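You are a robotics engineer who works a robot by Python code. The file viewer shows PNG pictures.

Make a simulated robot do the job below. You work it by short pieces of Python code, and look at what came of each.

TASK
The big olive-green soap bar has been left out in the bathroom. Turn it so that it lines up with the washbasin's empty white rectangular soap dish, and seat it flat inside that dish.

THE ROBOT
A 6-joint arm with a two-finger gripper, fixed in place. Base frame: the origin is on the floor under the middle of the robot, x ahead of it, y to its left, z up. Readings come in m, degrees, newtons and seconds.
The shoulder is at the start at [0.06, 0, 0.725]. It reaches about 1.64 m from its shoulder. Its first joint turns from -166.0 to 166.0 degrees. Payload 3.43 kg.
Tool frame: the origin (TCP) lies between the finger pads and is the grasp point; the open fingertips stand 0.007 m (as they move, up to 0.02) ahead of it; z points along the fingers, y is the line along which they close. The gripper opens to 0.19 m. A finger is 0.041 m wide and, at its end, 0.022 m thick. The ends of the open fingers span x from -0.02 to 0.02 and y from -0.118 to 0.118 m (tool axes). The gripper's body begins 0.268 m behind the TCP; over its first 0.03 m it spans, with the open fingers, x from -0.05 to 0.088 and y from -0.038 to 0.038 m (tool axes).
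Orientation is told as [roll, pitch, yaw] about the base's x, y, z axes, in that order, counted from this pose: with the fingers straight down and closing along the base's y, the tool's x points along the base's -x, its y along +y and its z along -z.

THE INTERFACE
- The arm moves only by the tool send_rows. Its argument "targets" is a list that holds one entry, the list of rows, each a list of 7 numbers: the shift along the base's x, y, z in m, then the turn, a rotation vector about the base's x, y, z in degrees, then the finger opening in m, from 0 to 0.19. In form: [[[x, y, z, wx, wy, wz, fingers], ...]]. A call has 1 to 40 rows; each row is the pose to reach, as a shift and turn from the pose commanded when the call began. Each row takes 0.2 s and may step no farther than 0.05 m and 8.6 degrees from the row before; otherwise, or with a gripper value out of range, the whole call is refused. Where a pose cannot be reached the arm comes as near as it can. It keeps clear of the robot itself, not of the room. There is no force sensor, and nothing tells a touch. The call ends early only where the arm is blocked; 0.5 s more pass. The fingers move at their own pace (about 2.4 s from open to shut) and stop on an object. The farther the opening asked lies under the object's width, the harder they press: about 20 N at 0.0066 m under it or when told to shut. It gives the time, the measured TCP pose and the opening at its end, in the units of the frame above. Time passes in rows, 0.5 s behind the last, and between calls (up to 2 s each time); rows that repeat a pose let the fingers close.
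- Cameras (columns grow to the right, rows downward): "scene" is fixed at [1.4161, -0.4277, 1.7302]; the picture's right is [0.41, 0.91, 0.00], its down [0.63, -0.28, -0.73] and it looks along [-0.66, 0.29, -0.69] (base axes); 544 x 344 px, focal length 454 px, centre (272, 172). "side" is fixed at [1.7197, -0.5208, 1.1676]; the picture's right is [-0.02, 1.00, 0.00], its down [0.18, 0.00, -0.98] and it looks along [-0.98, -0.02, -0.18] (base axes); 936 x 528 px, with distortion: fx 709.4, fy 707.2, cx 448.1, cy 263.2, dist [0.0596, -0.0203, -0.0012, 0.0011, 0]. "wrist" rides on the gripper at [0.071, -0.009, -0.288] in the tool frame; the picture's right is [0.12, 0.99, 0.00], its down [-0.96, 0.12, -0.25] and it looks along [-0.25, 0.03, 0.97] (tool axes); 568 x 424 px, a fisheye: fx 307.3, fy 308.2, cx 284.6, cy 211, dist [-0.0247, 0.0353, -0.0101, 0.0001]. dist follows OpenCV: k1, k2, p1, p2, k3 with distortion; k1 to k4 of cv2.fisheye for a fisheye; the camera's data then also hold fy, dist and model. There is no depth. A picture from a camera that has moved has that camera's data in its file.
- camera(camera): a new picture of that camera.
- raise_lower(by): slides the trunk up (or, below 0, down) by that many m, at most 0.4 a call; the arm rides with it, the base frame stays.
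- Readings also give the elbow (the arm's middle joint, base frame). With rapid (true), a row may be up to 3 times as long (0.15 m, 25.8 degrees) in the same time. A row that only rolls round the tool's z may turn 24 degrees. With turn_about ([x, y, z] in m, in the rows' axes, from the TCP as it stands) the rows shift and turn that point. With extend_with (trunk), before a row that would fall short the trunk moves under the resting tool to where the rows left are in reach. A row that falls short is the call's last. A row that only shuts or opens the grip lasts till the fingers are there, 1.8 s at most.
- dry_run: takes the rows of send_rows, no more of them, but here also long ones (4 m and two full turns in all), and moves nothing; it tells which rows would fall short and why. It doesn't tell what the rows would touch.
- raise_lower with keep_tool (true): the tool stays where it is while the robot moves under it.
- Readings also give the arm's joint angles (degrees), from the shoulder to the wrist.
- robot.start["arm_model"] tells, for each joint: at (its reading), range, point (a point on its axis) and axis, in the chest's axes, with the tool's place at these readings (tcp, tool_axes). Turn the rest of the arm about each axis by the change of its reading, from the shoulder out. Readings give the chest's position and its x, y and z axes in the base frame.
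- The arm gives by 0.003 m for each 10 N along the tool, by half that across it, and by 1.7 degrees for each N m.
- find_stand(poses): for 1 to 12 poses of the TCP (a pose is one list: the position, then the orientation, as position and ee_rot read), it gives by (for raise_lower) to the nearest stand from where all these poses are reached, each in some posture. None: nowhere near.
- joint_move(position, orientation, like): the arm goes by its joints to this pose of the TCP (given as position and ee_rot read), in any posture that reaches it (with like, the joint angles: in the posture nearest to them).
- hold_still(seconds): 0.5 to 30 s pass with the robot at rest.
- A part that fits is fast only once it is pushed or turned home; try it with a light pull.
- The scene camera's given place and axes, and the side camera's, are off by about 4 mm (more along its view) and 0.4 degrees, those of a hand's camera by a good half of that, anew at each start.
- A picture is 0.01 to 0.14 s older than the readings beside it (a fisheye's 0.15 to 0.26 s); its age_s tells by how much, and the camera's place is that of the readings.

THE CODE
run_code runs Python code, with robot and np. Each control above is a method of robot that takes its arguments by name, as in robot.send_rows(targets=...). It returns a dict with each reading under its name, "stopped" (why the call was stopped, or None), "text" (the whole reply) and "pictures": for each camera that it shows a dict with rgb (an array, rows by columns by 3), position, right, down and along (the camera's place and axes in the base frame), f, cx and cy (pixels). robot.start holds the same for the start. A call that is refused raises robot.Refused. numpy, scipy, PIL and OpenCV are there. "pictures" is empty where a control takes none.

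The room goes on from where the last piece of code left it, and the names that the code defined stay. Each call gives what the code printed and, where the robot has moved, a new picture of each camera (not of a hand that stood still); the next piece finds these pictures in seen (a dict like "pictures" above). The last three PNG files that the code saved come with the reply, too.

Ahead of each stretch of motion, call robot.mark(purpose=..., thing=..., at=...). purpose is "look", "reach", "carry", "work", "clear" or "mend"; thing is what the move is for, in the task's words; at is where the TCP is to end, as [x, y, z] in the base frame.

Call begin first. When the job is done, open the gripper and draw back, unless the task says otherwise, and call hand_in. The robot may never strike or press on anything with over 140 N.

Request:
begin()

```text
The code runs in /workdir/runs/start0.
time_s: 0.0
position: [0.4715, -0.5442, 1.0685]
ee_rot: [0.0, 0.0, 0.0]
opening: 0.1901
joint angles: [52.9, 10.2, 0.0, 77.1, 0.0, 92.6, -52.9]
elbow: [0.1654, -0.1416, 1.4151]
trunk travel left (down, up): [-0.1, 0.14]
chest position: [-0.0004, 0.0004, 0.726]
chest axes: [[1.0, 0.0004, 0.0], [-0.0004, 1.0, 0.0001], [0.0, -0.0001, 1.0]]
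at 0 s; pictures: scene, wrist, side
```

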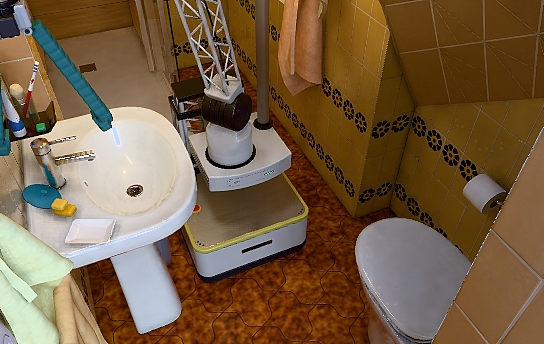

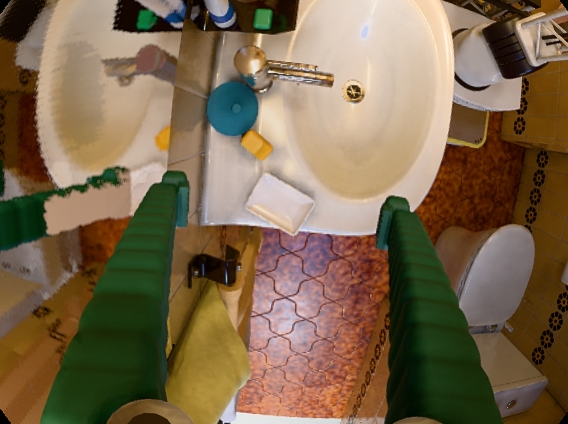

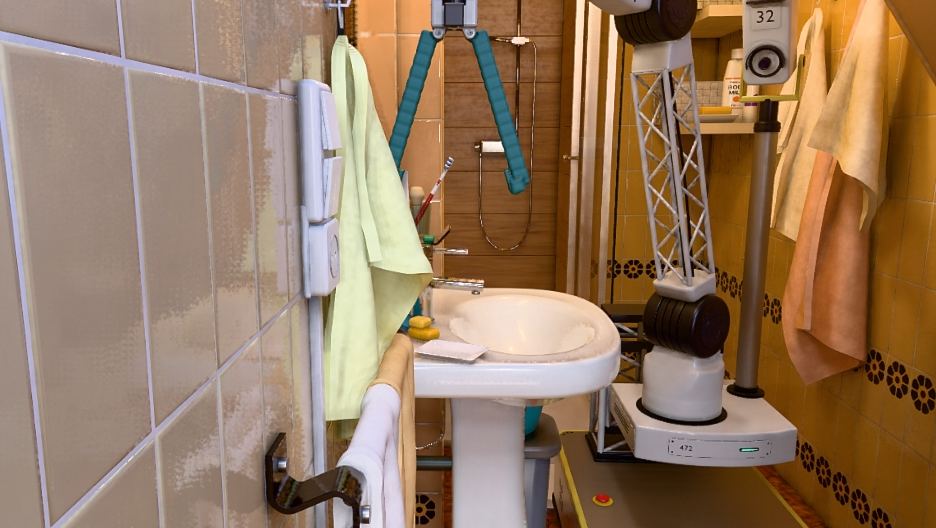

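```python
from PIL import Image
import cv2
S=robot.start
print(S.keys())
for k,v in S['pictures'].items():
    print(k,{a:(b if a!='rgb' else b.shape) for a,b in v.items()})
print(S['arm_model'])
def zoom(img,box,s,name):
    x0,y0,x1,y1=box
    im=cv2.resize(img[y0:y1,x0:x1],None,fx=s,fy=s,interpolation=cv2.INTER_CUBIC)
    Image.fromarray(im).save(name)
P=S['pictures']
zoom(P['side']['rgb'],(600,0,900,200),4,'a.png')
zoom(P['scene']['rgb'],(0,0,544,344),2.5,'b.png')
zoom(P['wrist']['rgb'],(0,0,568,424),2.5,'c.png')
```

```text
dict_keys(['stopped', 'text', 'time_s', 'position', 'ee_rot', 'opening', 'joint angles', 'elbow', 'trunk travel left (down, up)', 'chest position', 'chest axes', 'pictures', 'arm_model'])
scene {'position': array([ 1.4161, -0.4277,  1.7302]), 'right': array([0.4052, 0.9142, 0.    ]), 'down': array([ 0.6276, -0.2781, -0.7272]), 'along': array([-0.6648,  0.2946, -0.6864]), 'f': 454.0, 'cx': 272.0, 'cy': 172.0, 'age_s': 0.09, 'rgb': (344, 544, 3)}
wrist {'position': array([ 0.4021, -0.5538,  1.3568]), 'right': array([-1.183e-01,  9.930e-01,  4.000e-04]), 'down': array([0.9619, 0.1145, 0.2481]), 'along': array([ 0.2463,  0.0297, -0.9687]), 'f': 307.3, 'cx': 284.6, 'cy': 211.0, 'fy': 308.2, 'dist': array([-0.0247,  0.0353, -0.0101,  0.0001]), 'model': 'fisheye', 'age_s': 0.205, 'rgb': (424, 568, 3)}
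side {'position': array([ 1.7197, -0.5208,  1.1676]), 'right': array([-0.0231,  0.9997,  0.    ]), 'down': array([ 0.1798,  0.0042, -0.9837]), 'along': array([-0.9834, -0.0228, -0.1798]), 'f': 709.4, 'cx': 448.1, 'cy': 263.2, 'fy': 707.2, 'dist': array([ 0.0596, -0.0203, -0.0012,  0.0011,  0.    ]), 'model': 'radial', 'age_s': 0.103, 'rgb': (528, 936, 3)}
{'at': [52.92, 10.24, 0.0, 77.12, 0.0, 92.64, -52.94], 'range': [[-164.0, 164.0], [-84.0, 118.0], [0.0, 0.0], [2.0, 147.0], [-164.0, 164.0], [-115.0, 115.0], [-172.0, 172.0]], 'point': [[0.06, 0.0001, -0.2143], [0.06, 0.0001, 0.0001], [0.0827, -0.03, 0.209], [0.164, -0.1375, 0.688], [0.2615, -0.2665, 0.7431], [0.4714, -0.5441, 0.7592], [0.4713, -0.5441, 0.6892]], 'axis': [[0.0, -0.0001, -1.0], [0.7978, 0.603, -0.0001], [0.0, 0.0, 0.0], [0.7978, 0.603, -0.0001], [0.6023, -0.7969, 0.0462], [0.7978, 0.603, -0.0001], [0.0, -0.0001, -1.0]], 'slides': [False, False, False, False, False, False, False], 'tcp': [0.4713, -0.5442, 0.3442], 'tool_axes': [[-1.0, -0.0004, 0.0], [-0.0004, 1.0, -0.0001], [0.0, -0.0001, -1.0]]}
at 0 s; pictures: a.png, b.png, c.png
```

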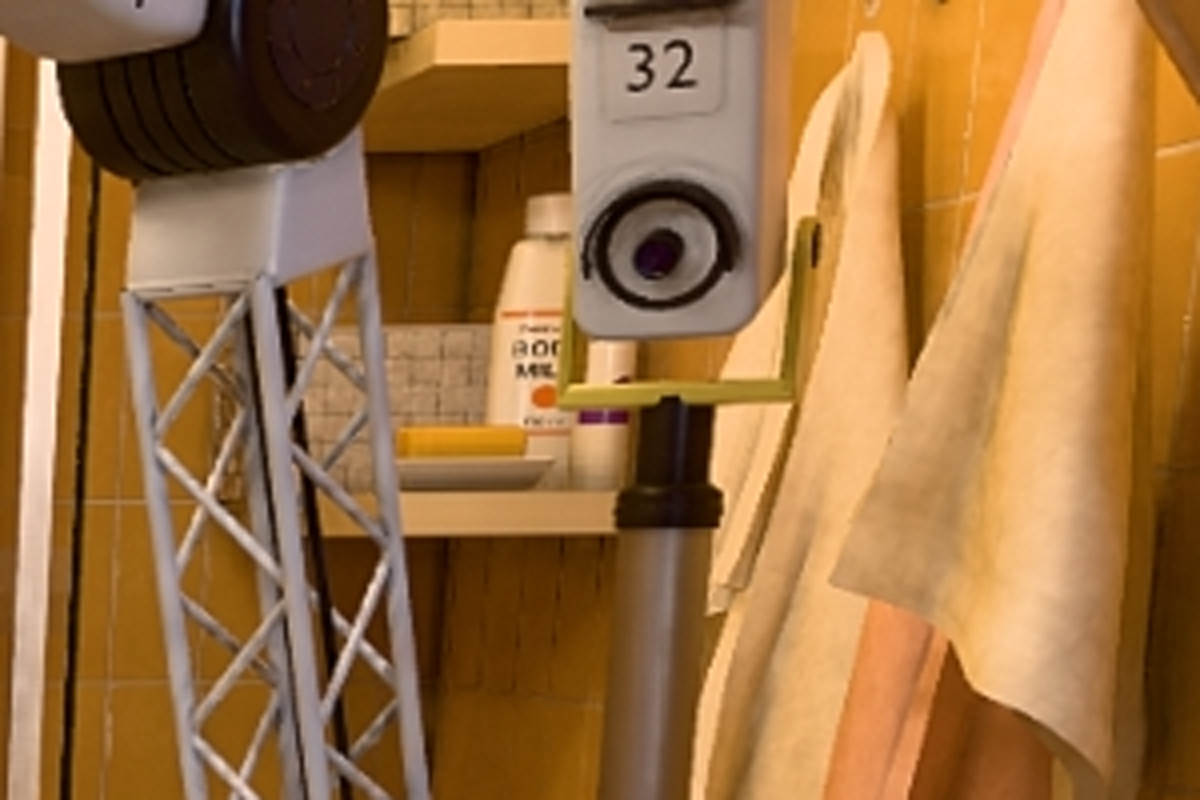

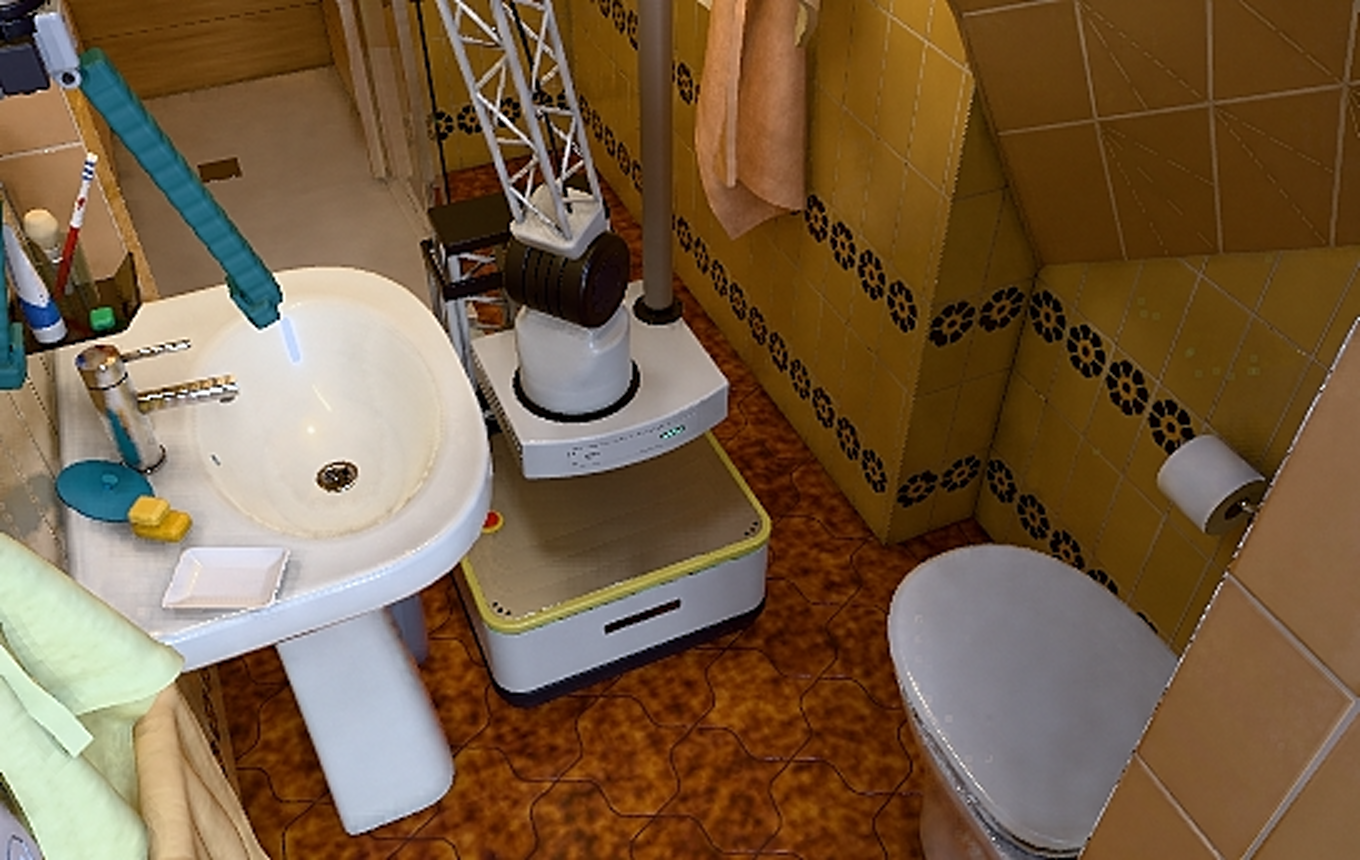

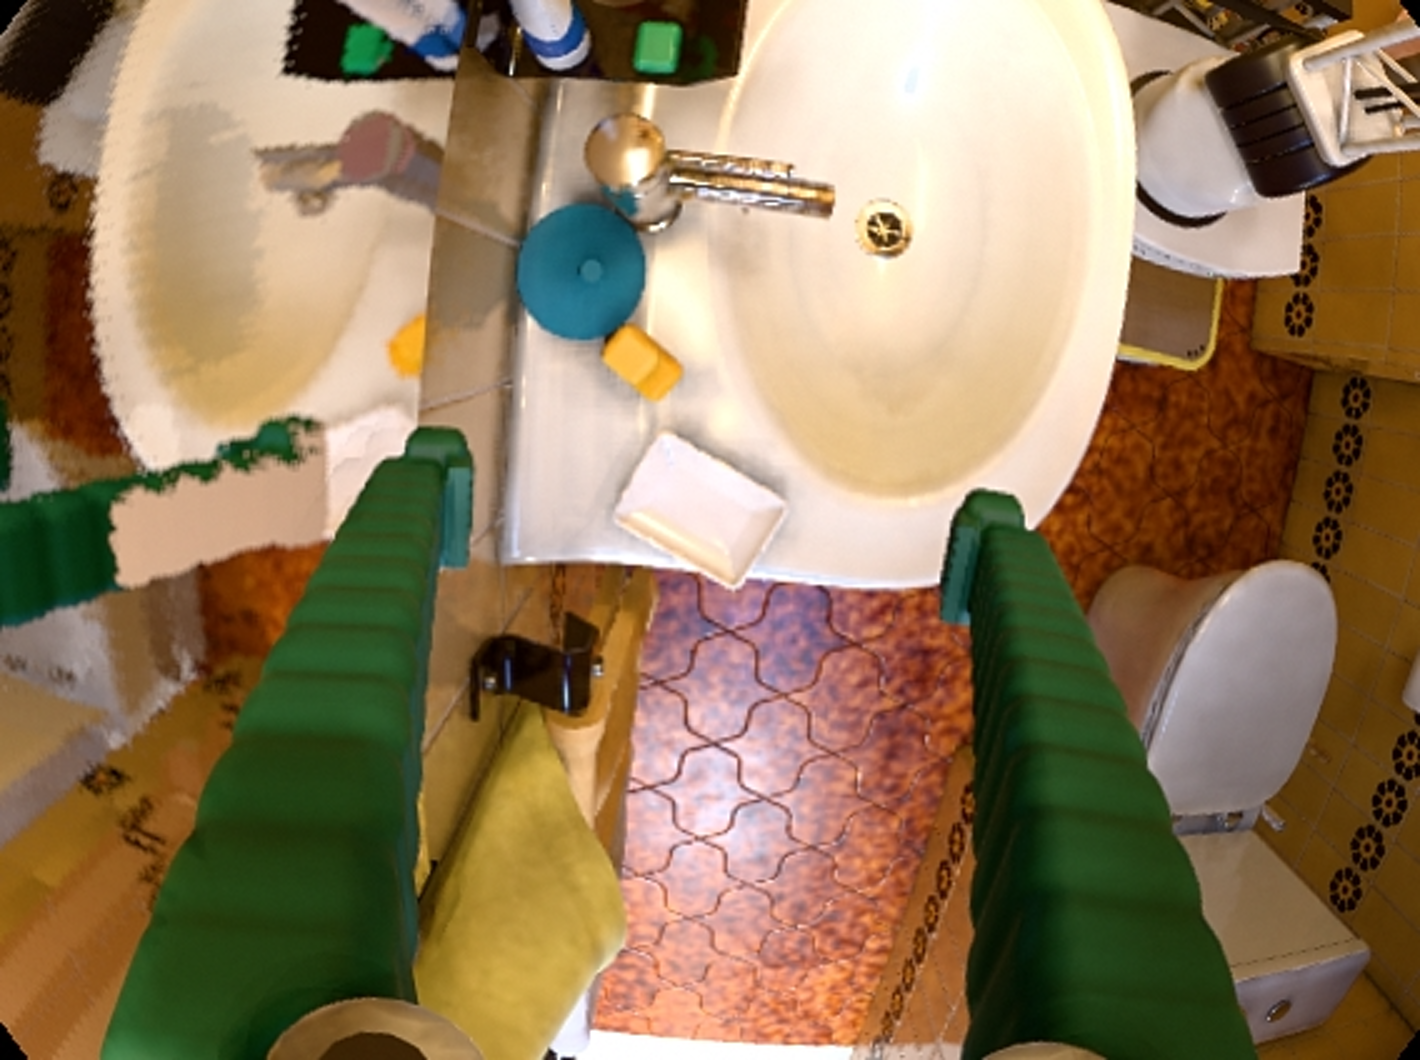

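```python
zoom(P['side']['rgb'],(370,150,640,460),4,'a.png')
zoom(P['scene']['rgb'],(0,40,140,260),6,'b.png')
zoom(P['wrist']['rgb'],(160,0,360,260),5,'c.png')
```

```text
at 0 s; pictures: a.png, b.png, c.png
```

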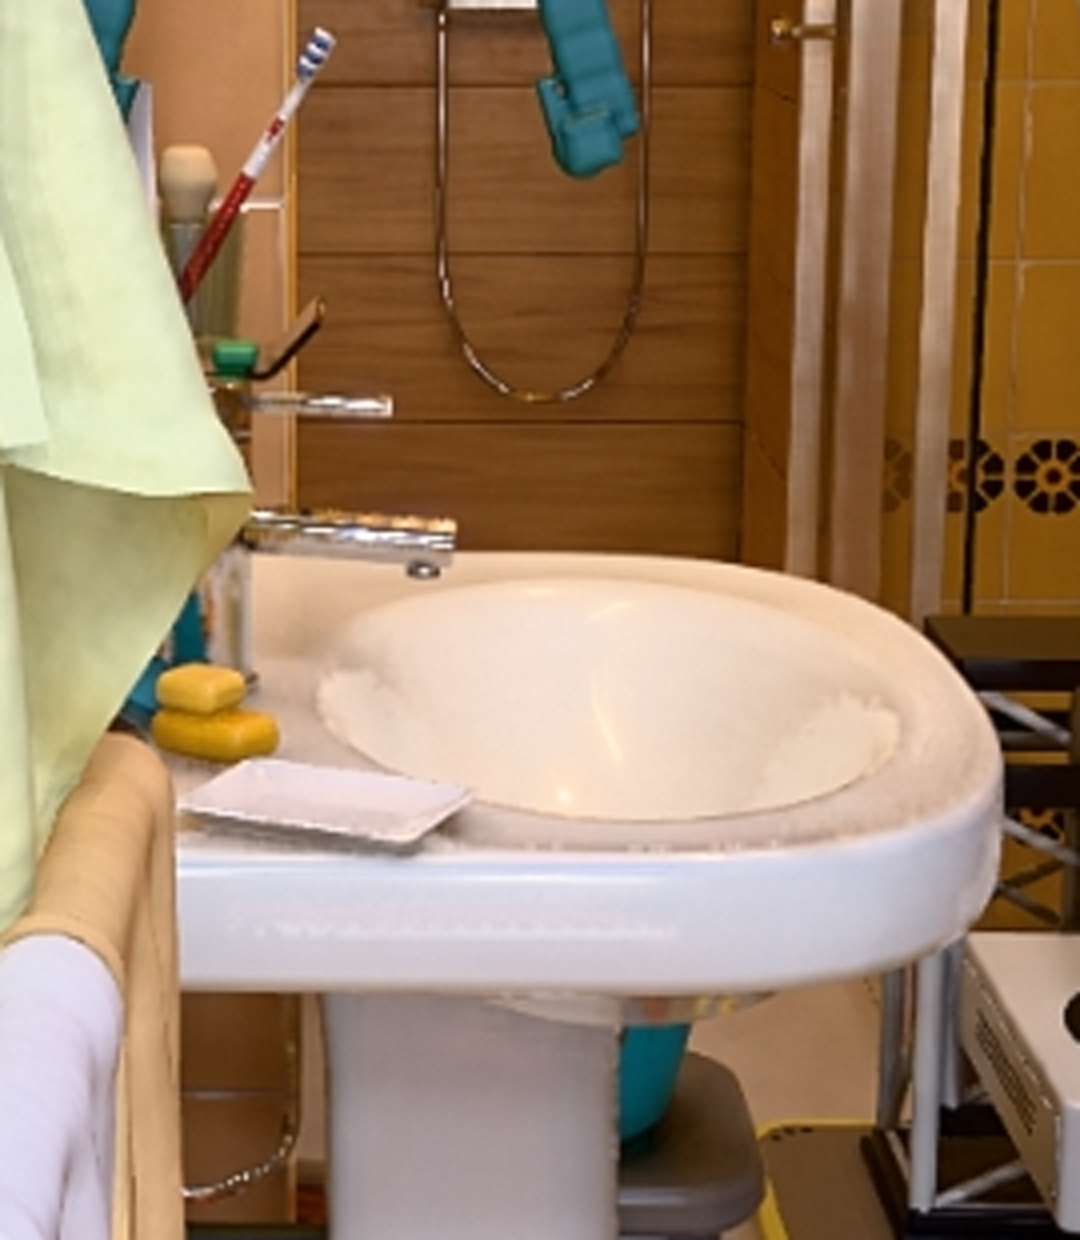

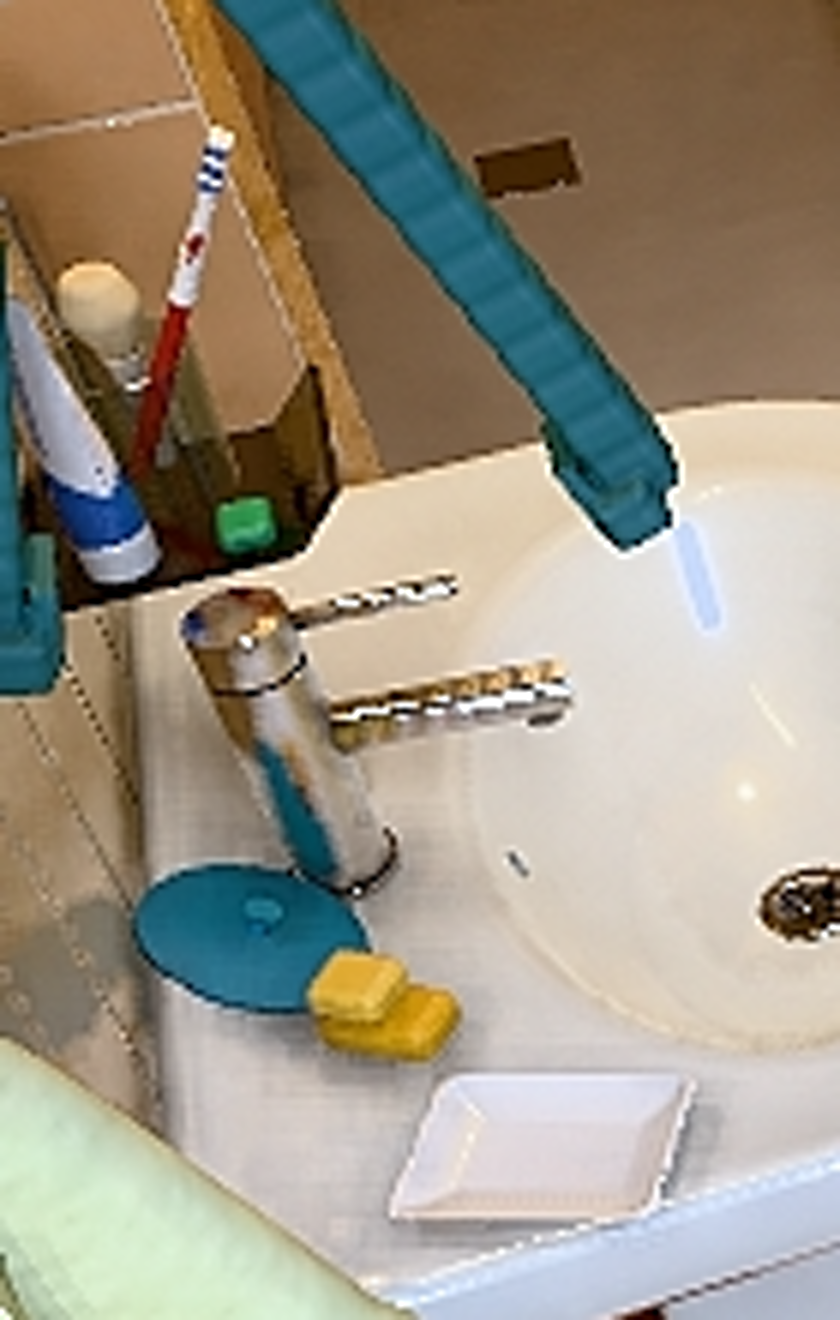

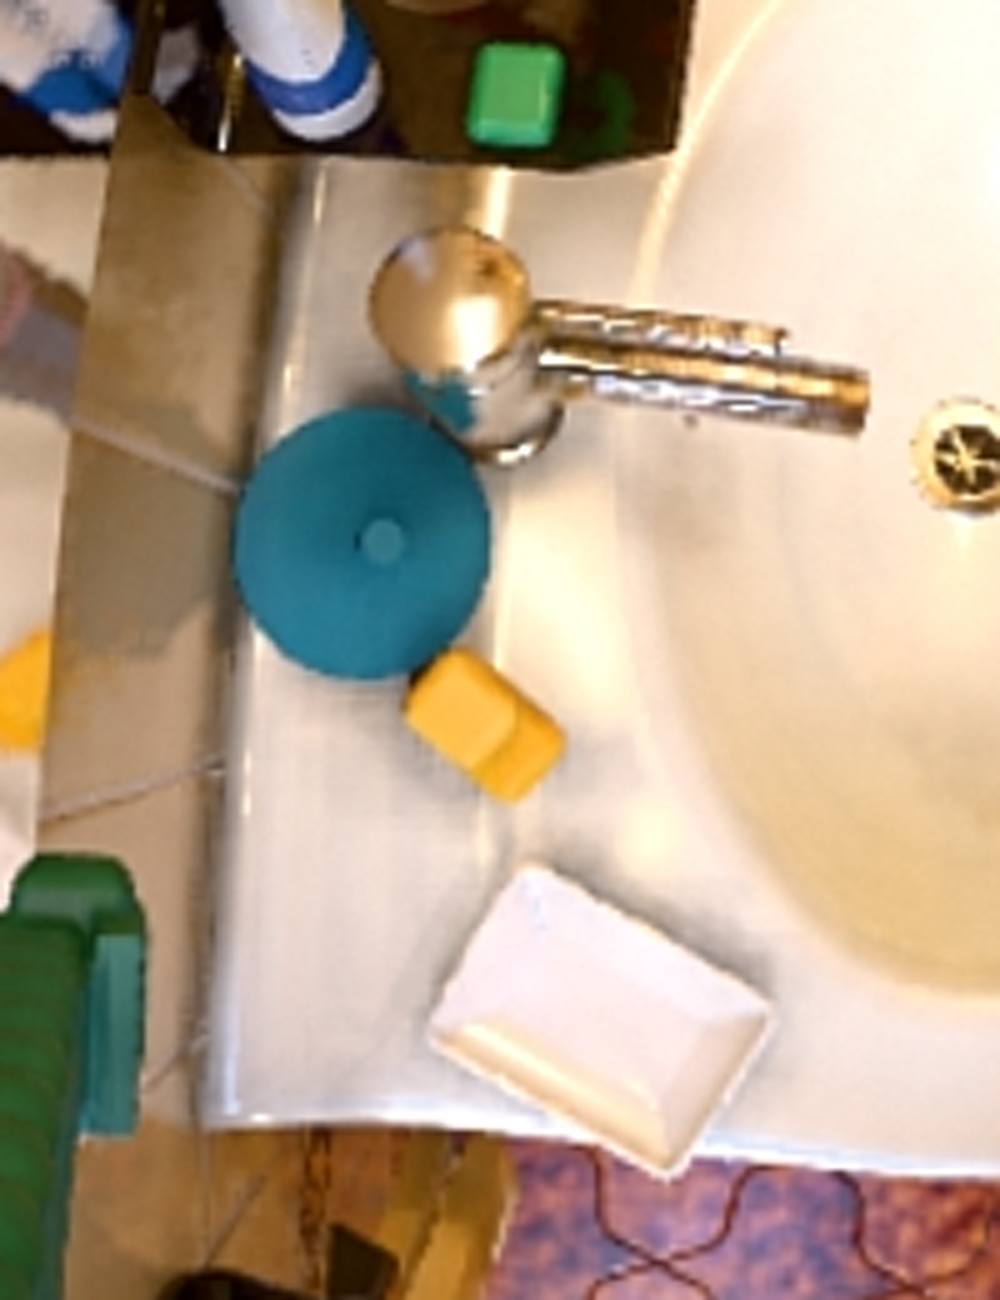

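```python
zoom(P['side']['rgb'],(660,80,780,150),10,'a.png')
zoom(P['scene']['rgb'],(40,0,260,150),6,'b.png')
zoom(P['wrist']['rgb'],(400,0,568,424),3.2,'c.png')
r=P['side']['rgb']
print(r[109:113,705:725].mean((0,1)), r[125:131,705:735].mean((0,1)), r[116:120,705:725].mean((0,1)),r[65:75,728:740].mean((0,1)))
print(P['scene']['rgb'][65:70,83:92].mean((0,1)),P['scene']['rgb'][50:60,83:92].mean((0,1)))
```

```text
[205.35   134.1875  17.025 ] [202.57777778 148.9         87.3       ] [141.8875 106.95    72.425 ] [239.89166667 190.64166667 136.36666667]
[64.86666667 35.57777778  2.31111111] [118.78888889  88.96666667  59.71111111]
at 0 s; pictures: a.png, b.png, c.png
```

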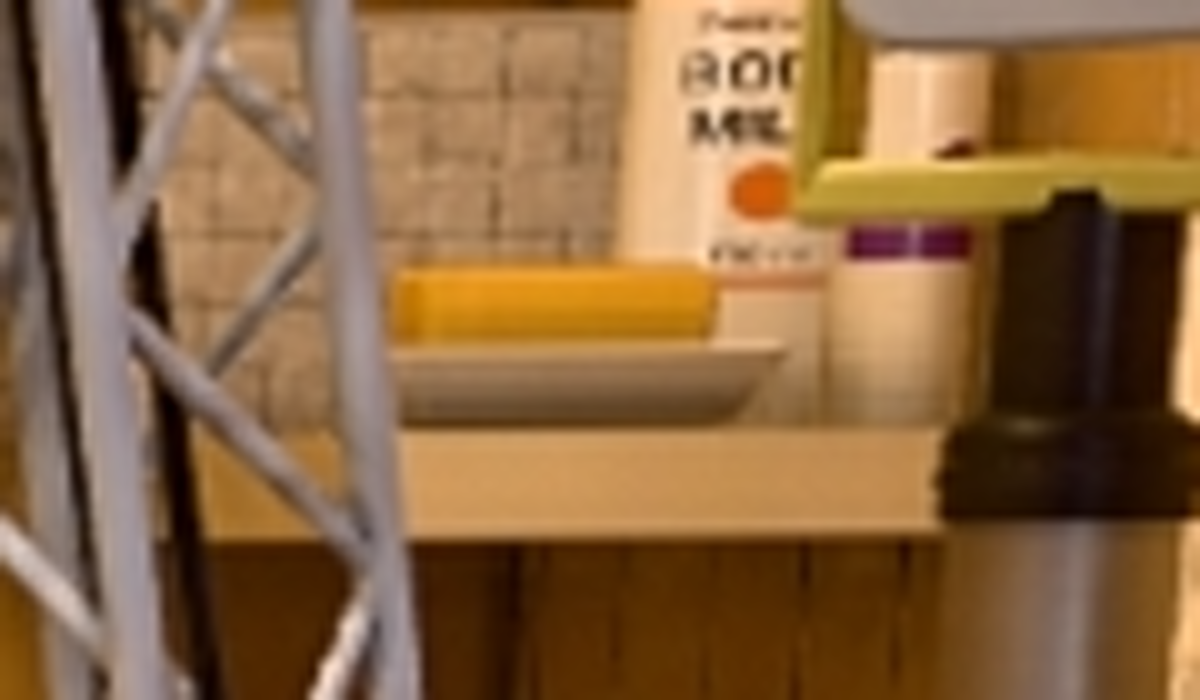

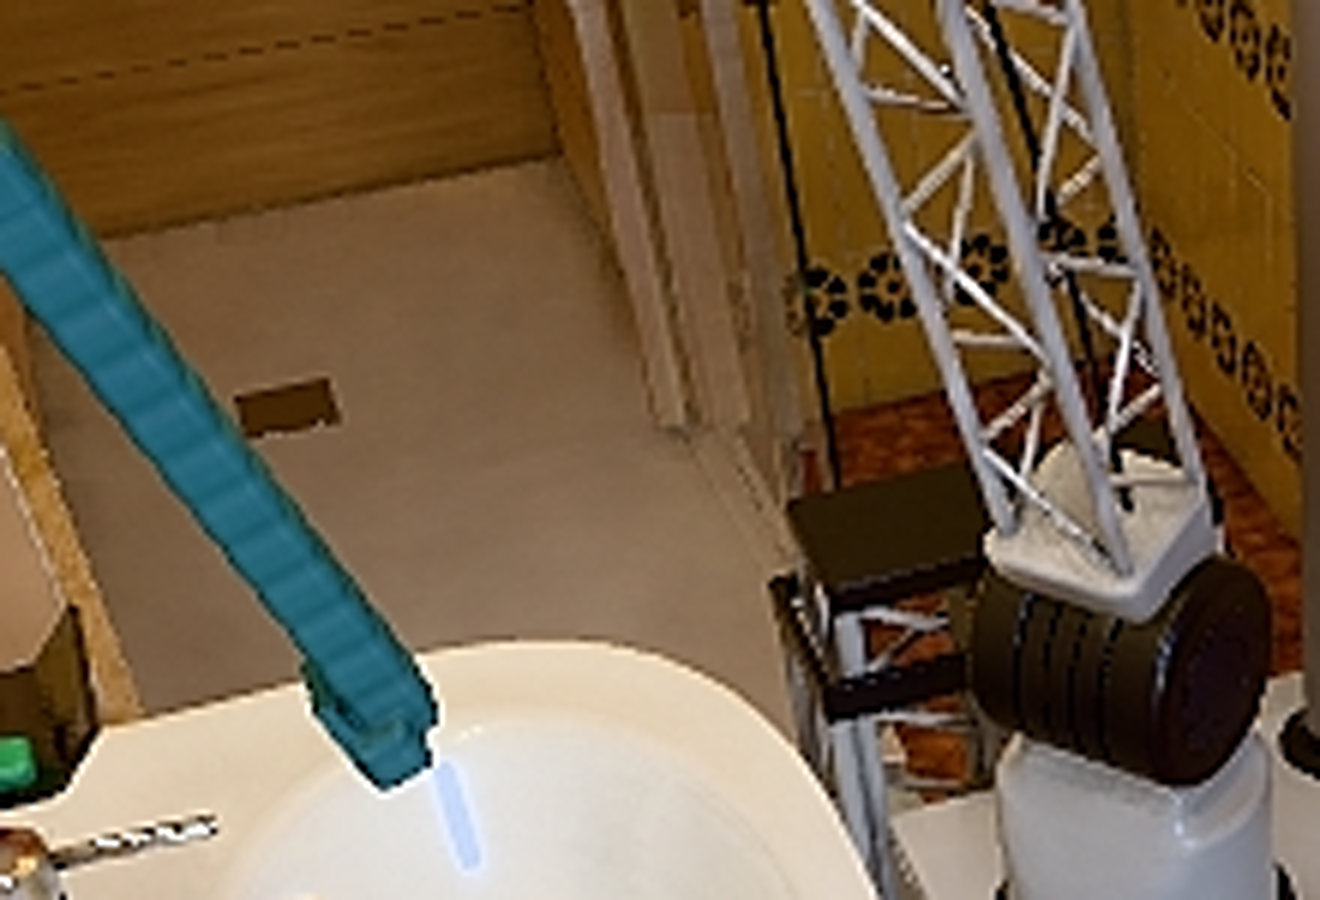

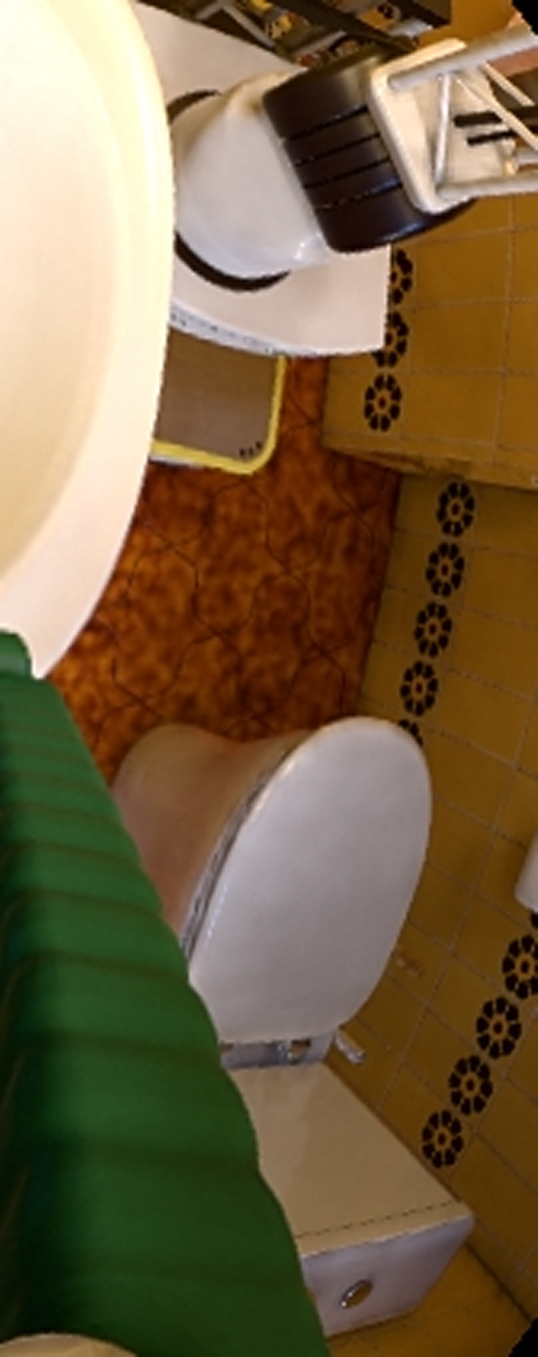

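```python
zoom(P['side']['rgb'],(380,380,660,528),5,'a.png')
zoom(P['side']['rgb'],(300,0,640,260),4,'b.png')
zoom(P['wrist']['rgb'],(0,0,300,424),3.2,'c.png')
def ray(c,u,v):
    f=c['f'];fy=c.get('fy',f)
    K=np.array([[f,0,c['cx']],[0,fy,c['cy']],[0,0,1.]])
    pt=np.array([[[u,v]]],float)
    m=c.get('model')
    if m=='fisheye':
        xd=(u-c['cx'])/f; yd=(v-c['cy'])/fy; td=np.hypot(xd,yd); k=c['dist']; t=td
        for i in range(30):
            t=t-(t*(1+k[0]*t**2+k[1]*t**4+k[2]*t**6+k[3]*t**8)-td)/(1+3*k[0]*t**2+5*k[1]*t**4+7*k[2]*t**6+9*k[3]*t**8)
        d=np.array([np.sin(t)*xd/max(td,1e-9),np.sin(t)*yd/max(td,1e-9),np.cos(t)])
    elif m=='radial':
        x,y=cv2.undistortPoints(pt,K,np.array(c['dist']))[0,0]; d=np.array([x,y,1.])
    else:
        d=np.array([(u-c['cx'])/f,(v-c['cy'])/fy,1.])
    w=d[0]*np.array(c['right'])+d[1]*np.array(c['down'])+d[2]*np.array(c['along'])
    return np.array(c['position']),w/np.linalg.norm(w)
def proj(c,p):
    q=np.array(p)-c['position']; x,y,z=q@c['right'],q@c['down'],q@c['along']
    f=c['f'];fy=c.get('fy',f);m=c.get('model')
    if m=='fisheye':
        r=np.hypot(x,y);t=np.arctan2(r,z);k=c['dist'];td=t*(1+k[0]*t**2+k[1]*t**4+k[2]*t**6+k[3]*t**8)
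        return np.array([c['cx']+f*td*x/r,c['cy']+fy*td*y/r])
    x/=z;y/=z
    if m=='radial':
        k1,k2,p1,p2,k3=c['dist'];r2=x*x+y*y;g=1+k1*r2+k2*r2**2+k3*r2**3
        x,y=x*g+2*p1*x*y+p2*(r2+2*x*x),y*g+p1*(r2+2*y*y)+2*p2*x*y
    return np.array([c['cx']+f*x,c['cy']+fy*y])
def tri(obs):
    A=np.zeros((3,3));b=np.zeros(3);R=[ray(*o) for o in obs]
    for o,d in R:
        M=np.eye(3)-np.outer(d,d);A+=M;b+=M@o
    p=np.linalg.solve(A,b)
    return p,[round(float(np.linalg.norm(np.cross(p-o,d))),4) for o,d in R]
def onz(c,u,v,z):
    o,d=ray(c,u,v);return o+d*(z-o[2])/d[2]
def onax(c,u,v,ax,val):
    o,d=ray(c,u,v);return o+d*(val-o[ax])/d[ax]
np.set_printoptions(precision=4,suppress=True)
sc,sd,wr=P['scene'],P['side'],P['wrist']
# dish corners
cs=[((445/6,40+1075/6),(370+248/4,150+760/4),(160+535/5,865/5)),
    ((697/6,40+1077/6),(370+474/4,150+792/4),(160+778/5,1015/5)),
    ((657/6,40+1217/6),(370+410/4,150+842/4),(160+672/5,1180/5)),
    ((388/6,40+1217/6),(370+180/4,150+806/4),(160+425/5,1035/5))]
for a,b,c in cs:
    print(tri([(sc,a[0]-.5,a[1]-.5),(sd,b[0]-.5,b[1]-.5),(wr,c[0]-.5,c[1]-.5)]))
print('green',tri([(sc,246/6,40+520/6),(sd,370+235/4,150+352/4),(wr,160+515/5,95/5)]))
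print('yellow top',tri([(sc,358/6,40+975/6),(sd,370+200/4,150+675/4),(wr,160+462/5,708/5)]))
print('brush tip',tri([(sc,220/6,40+135/6),(sd,370+322/4,150+35/4)]))
print('shower drain',onz(sc,88,67,0.0))
print('shelf bar',[onax(sd,715,110,0,x) for x in(-0.4,-0.6,-0.8,-1.0)])
print('stool',[onax(sd,545,440,0,x) for x in(0,-0.2,-0.4)])
```

```text
(array([ 0.4742, -0.5825,  0.8019]), [0.0084, 0.0046, 0.0047])
(array([ 0.5191, -0.4828,  0.8008]), [0.0058, 0.0052, 0.0015])
(array([ 0.5888, -0.5125,  0.7994]), [0.005, 0.0056, 0.0012])
(array([ 0.5432, -0.6133,  0.8004]), [0.0086, 0.0077, 0.0011])
green (array([ 0.2461, -0.6011,  0.9556]), [0.0074, 0.0066, 0.0018])
yellow top (array([ 0.4206, -0.6084,  0.8253]), [0.0062, 0.005, 0.0015])
brush tip (array([ 0.1843, -0.5568,  1.1158]), [0.0056, 0.0056])
shower drain [-1.8364 -0.4664  0.    ]
shelf bar [array([-0.4   ,  0.1949,  1.2306]), array([-0.6   ,  0.2624,  1.2366]), array([-0.8   ,  0.3299,  1.2425]), array([-1.    ,  0.3974,  1.2485])]
stool [array([ 0.    , -0.3124,  0.392 ]), array([-0.2   , -0.2882,  0.3018]), array([-0.4   , -0.2639,  0.2116])]
at 0 s; pictures: a.png, b.png, c.png
```

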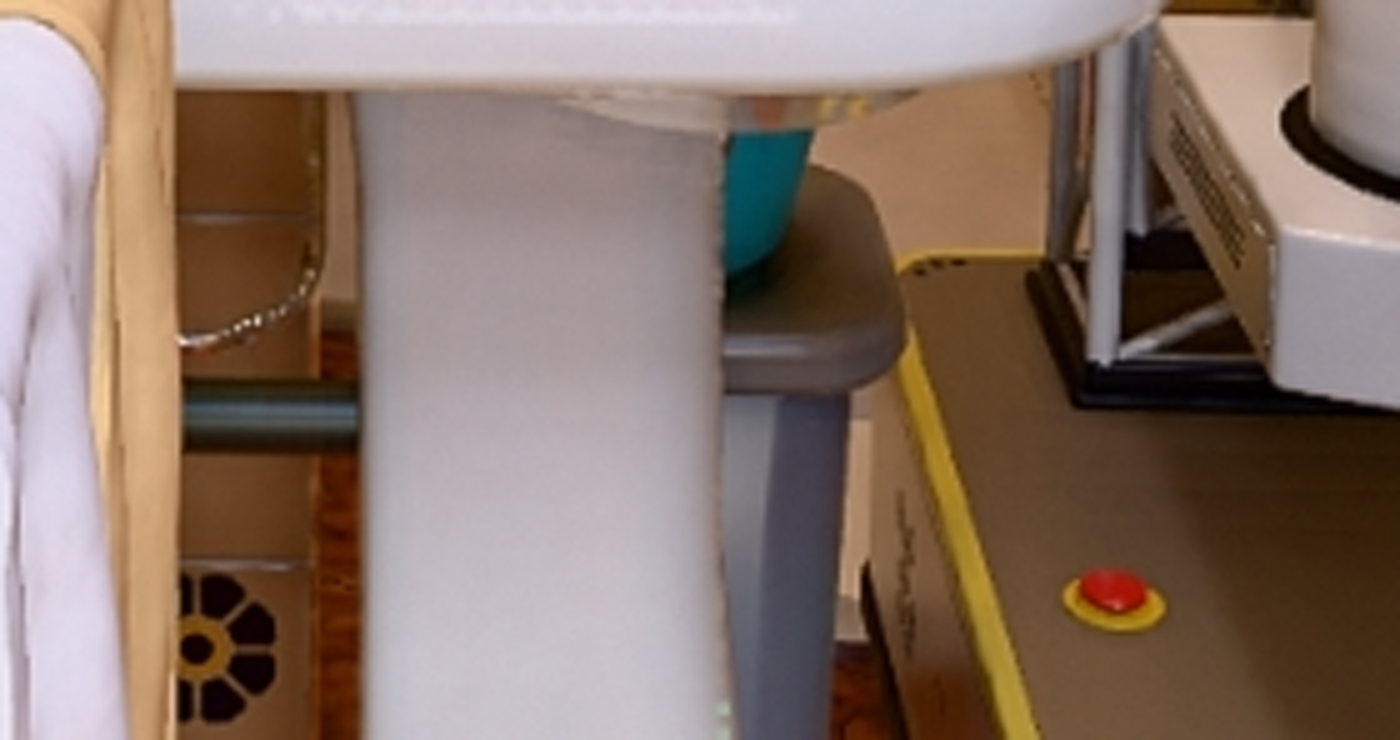

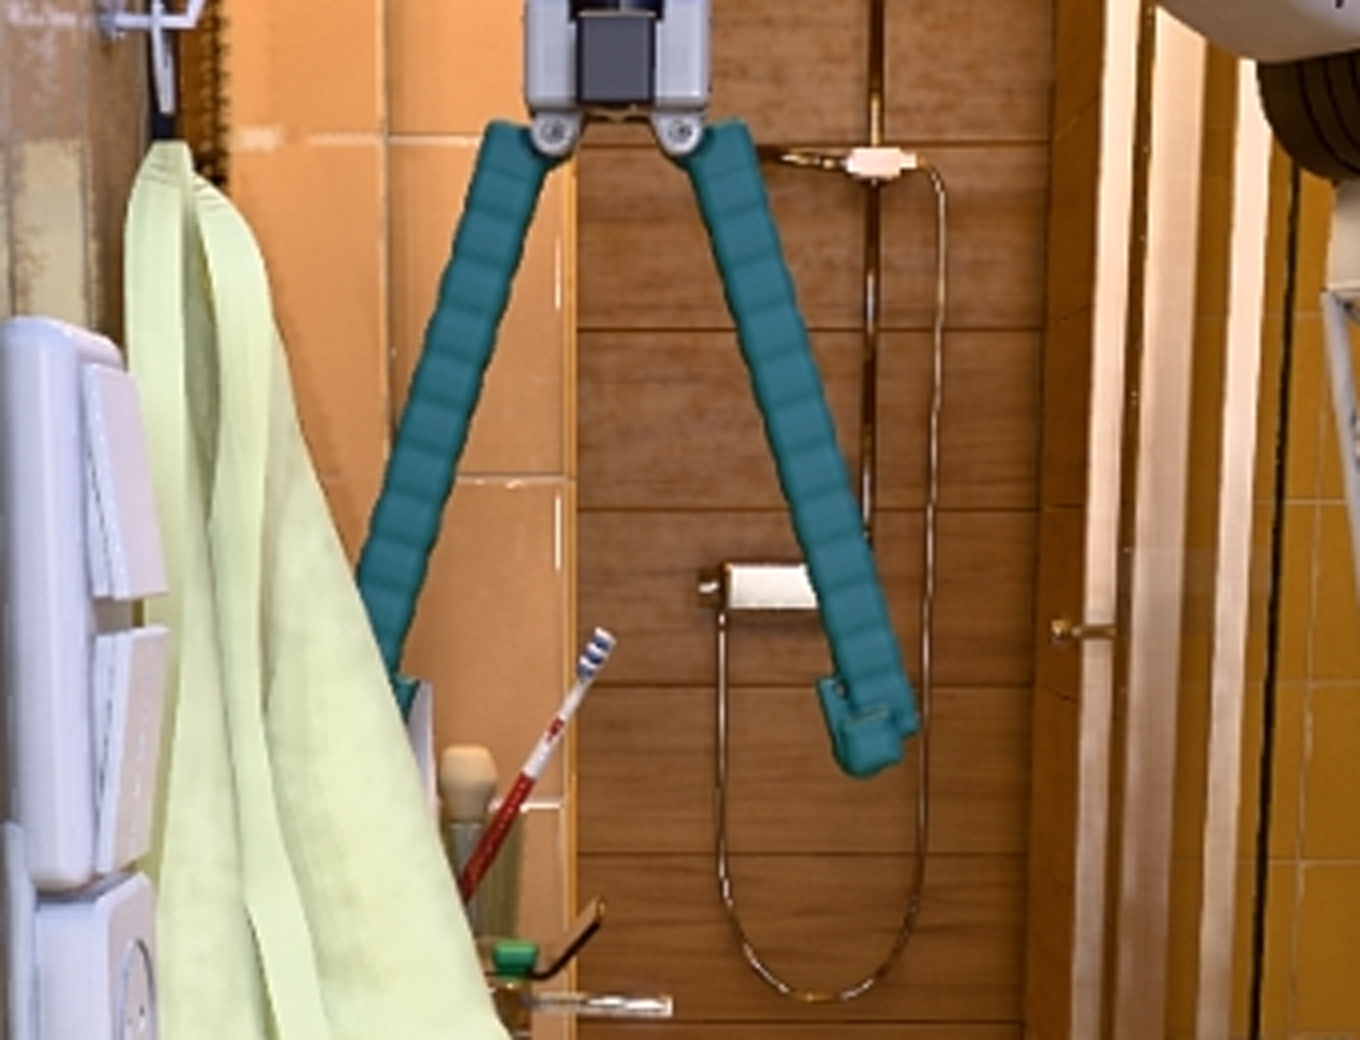

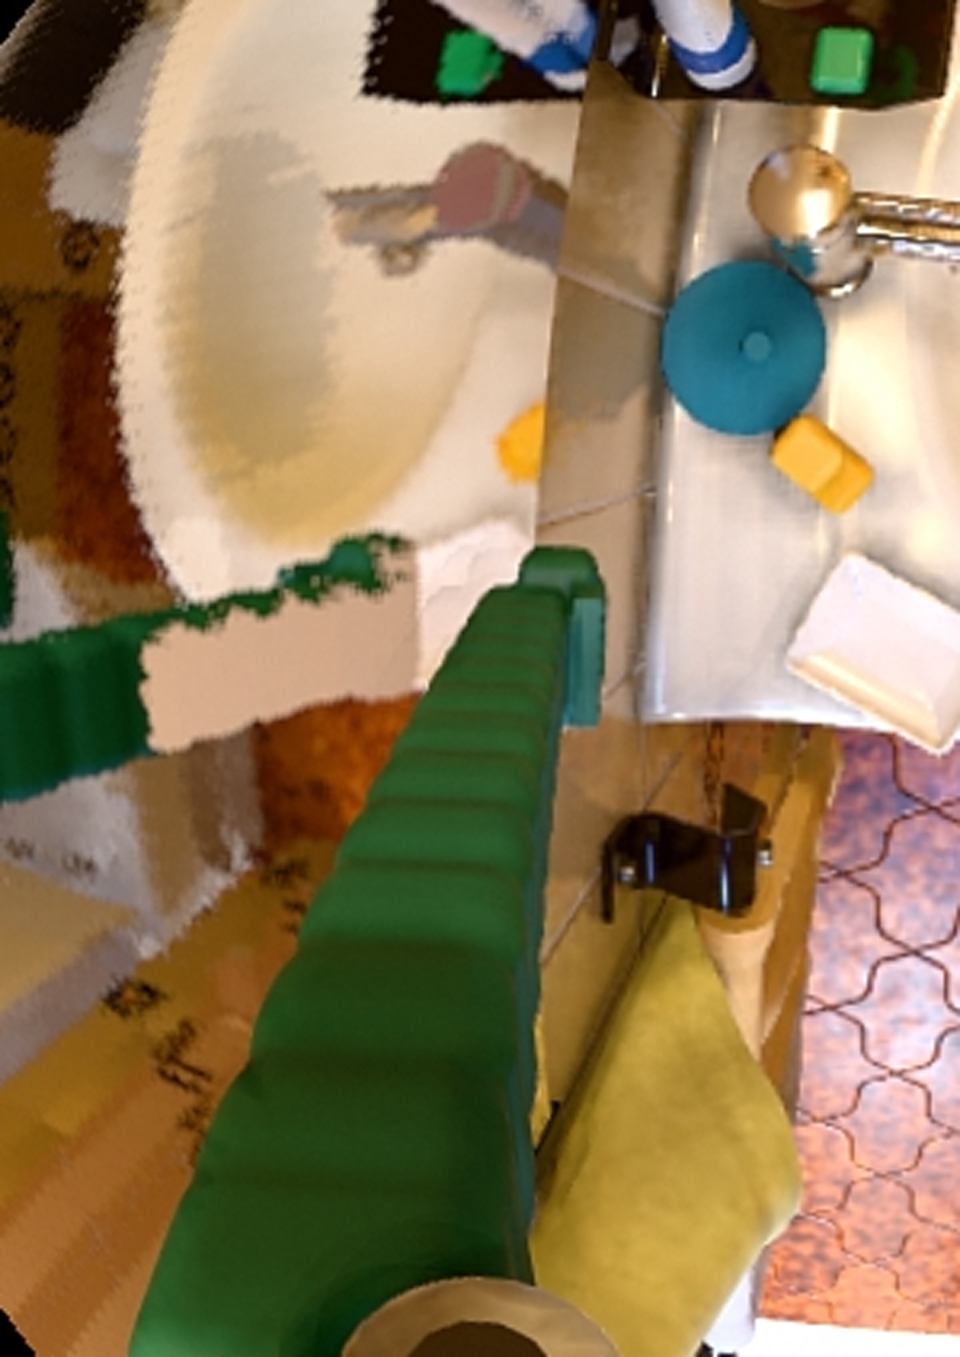

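```python
print('basin far',onz(sc,130,107,0.79),onz(sc,160,116,0.79),onz(sc,193,170,0.79),onz(sc,185,210,0.79),onz(sc,70,255,0.79))
print('stool foot',onz(sc,167,264,0.0))
print('pedestal',onz(sc,140,333,0),onz(sc,181,315,0))
print('base',onz(sc,205,281,0.02),onz(sc,305,243,0.02))
print('wall corner',onz(sc,356,217,0),onz(sc,391,208,0),onz(sc,40+1150/6,360/6,0),onz(sc,40+840/6,410/6,0))
print('shower',onz(sc,40+560/6,160/6,0.03),onz(sc,40+680/6,430/6,0.03))
print('mast',tri([(sc,263,122),(sd,745,390)]))
print('mirror wall',onz(wr,203,224,0.79),onz(wr,218,35,0.79))
print('toilet',onz(sc,400,225,0.42),onz(sc,430,330,0.42))
print('wrist bottom',onz(wr,290,415,0))
zoom(sc['rgb'],(100,200,260,344),7,'a.png')
zoom(sd['rgb'],(580,0,936,528),2.5,'b.png')
zoom(sd['rgb'],(610,0,760,160),8,'c.png')
```

```text
basin far [-0.0071 -0.3494  0.79  ] [ 0.0891 -0.2648  0.79  ] [ 0.4004 -0.2395  0.79  ] [ 0.5481 -0.3067  0.79  ] [ 0.578  -0.6147  0.79  ]
stool foot [ 0.106  -0.3721  0.    ]
pedestal [ 0.3899 -0.5556 -0.    ] [ 0.3797 -0.3828  0.    ]
base [ 0.2761 -0.2431  0.02  ] [0.2679 0.2511 0.02  ]
wall corner [0.2125 0.5673 0.    ] [0.2329 0.7633 0.    ] [-1.5038  0.5346  0.    ] [-1.5439  0.147   0.    ]
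shower [-2.2926 -0.0364  0.03  ] [-1.5251 -0.049   0.03  ]
mast (array([-0.0794,  0.2015,  0.5054]), [0.0094, 0.0094])
mirror wall [ 0.5915 -0.6934  0.79  ] [ 0.223 -0.701  0.79 ]
toilet [0.6053 0.4554 0.42  ] [0.9902 0.2919 0.42  ]
wrist bottom [ 2.1522 -0.308   0.    ]
at 0 s; pictures: a.png, b.png, c.png
```

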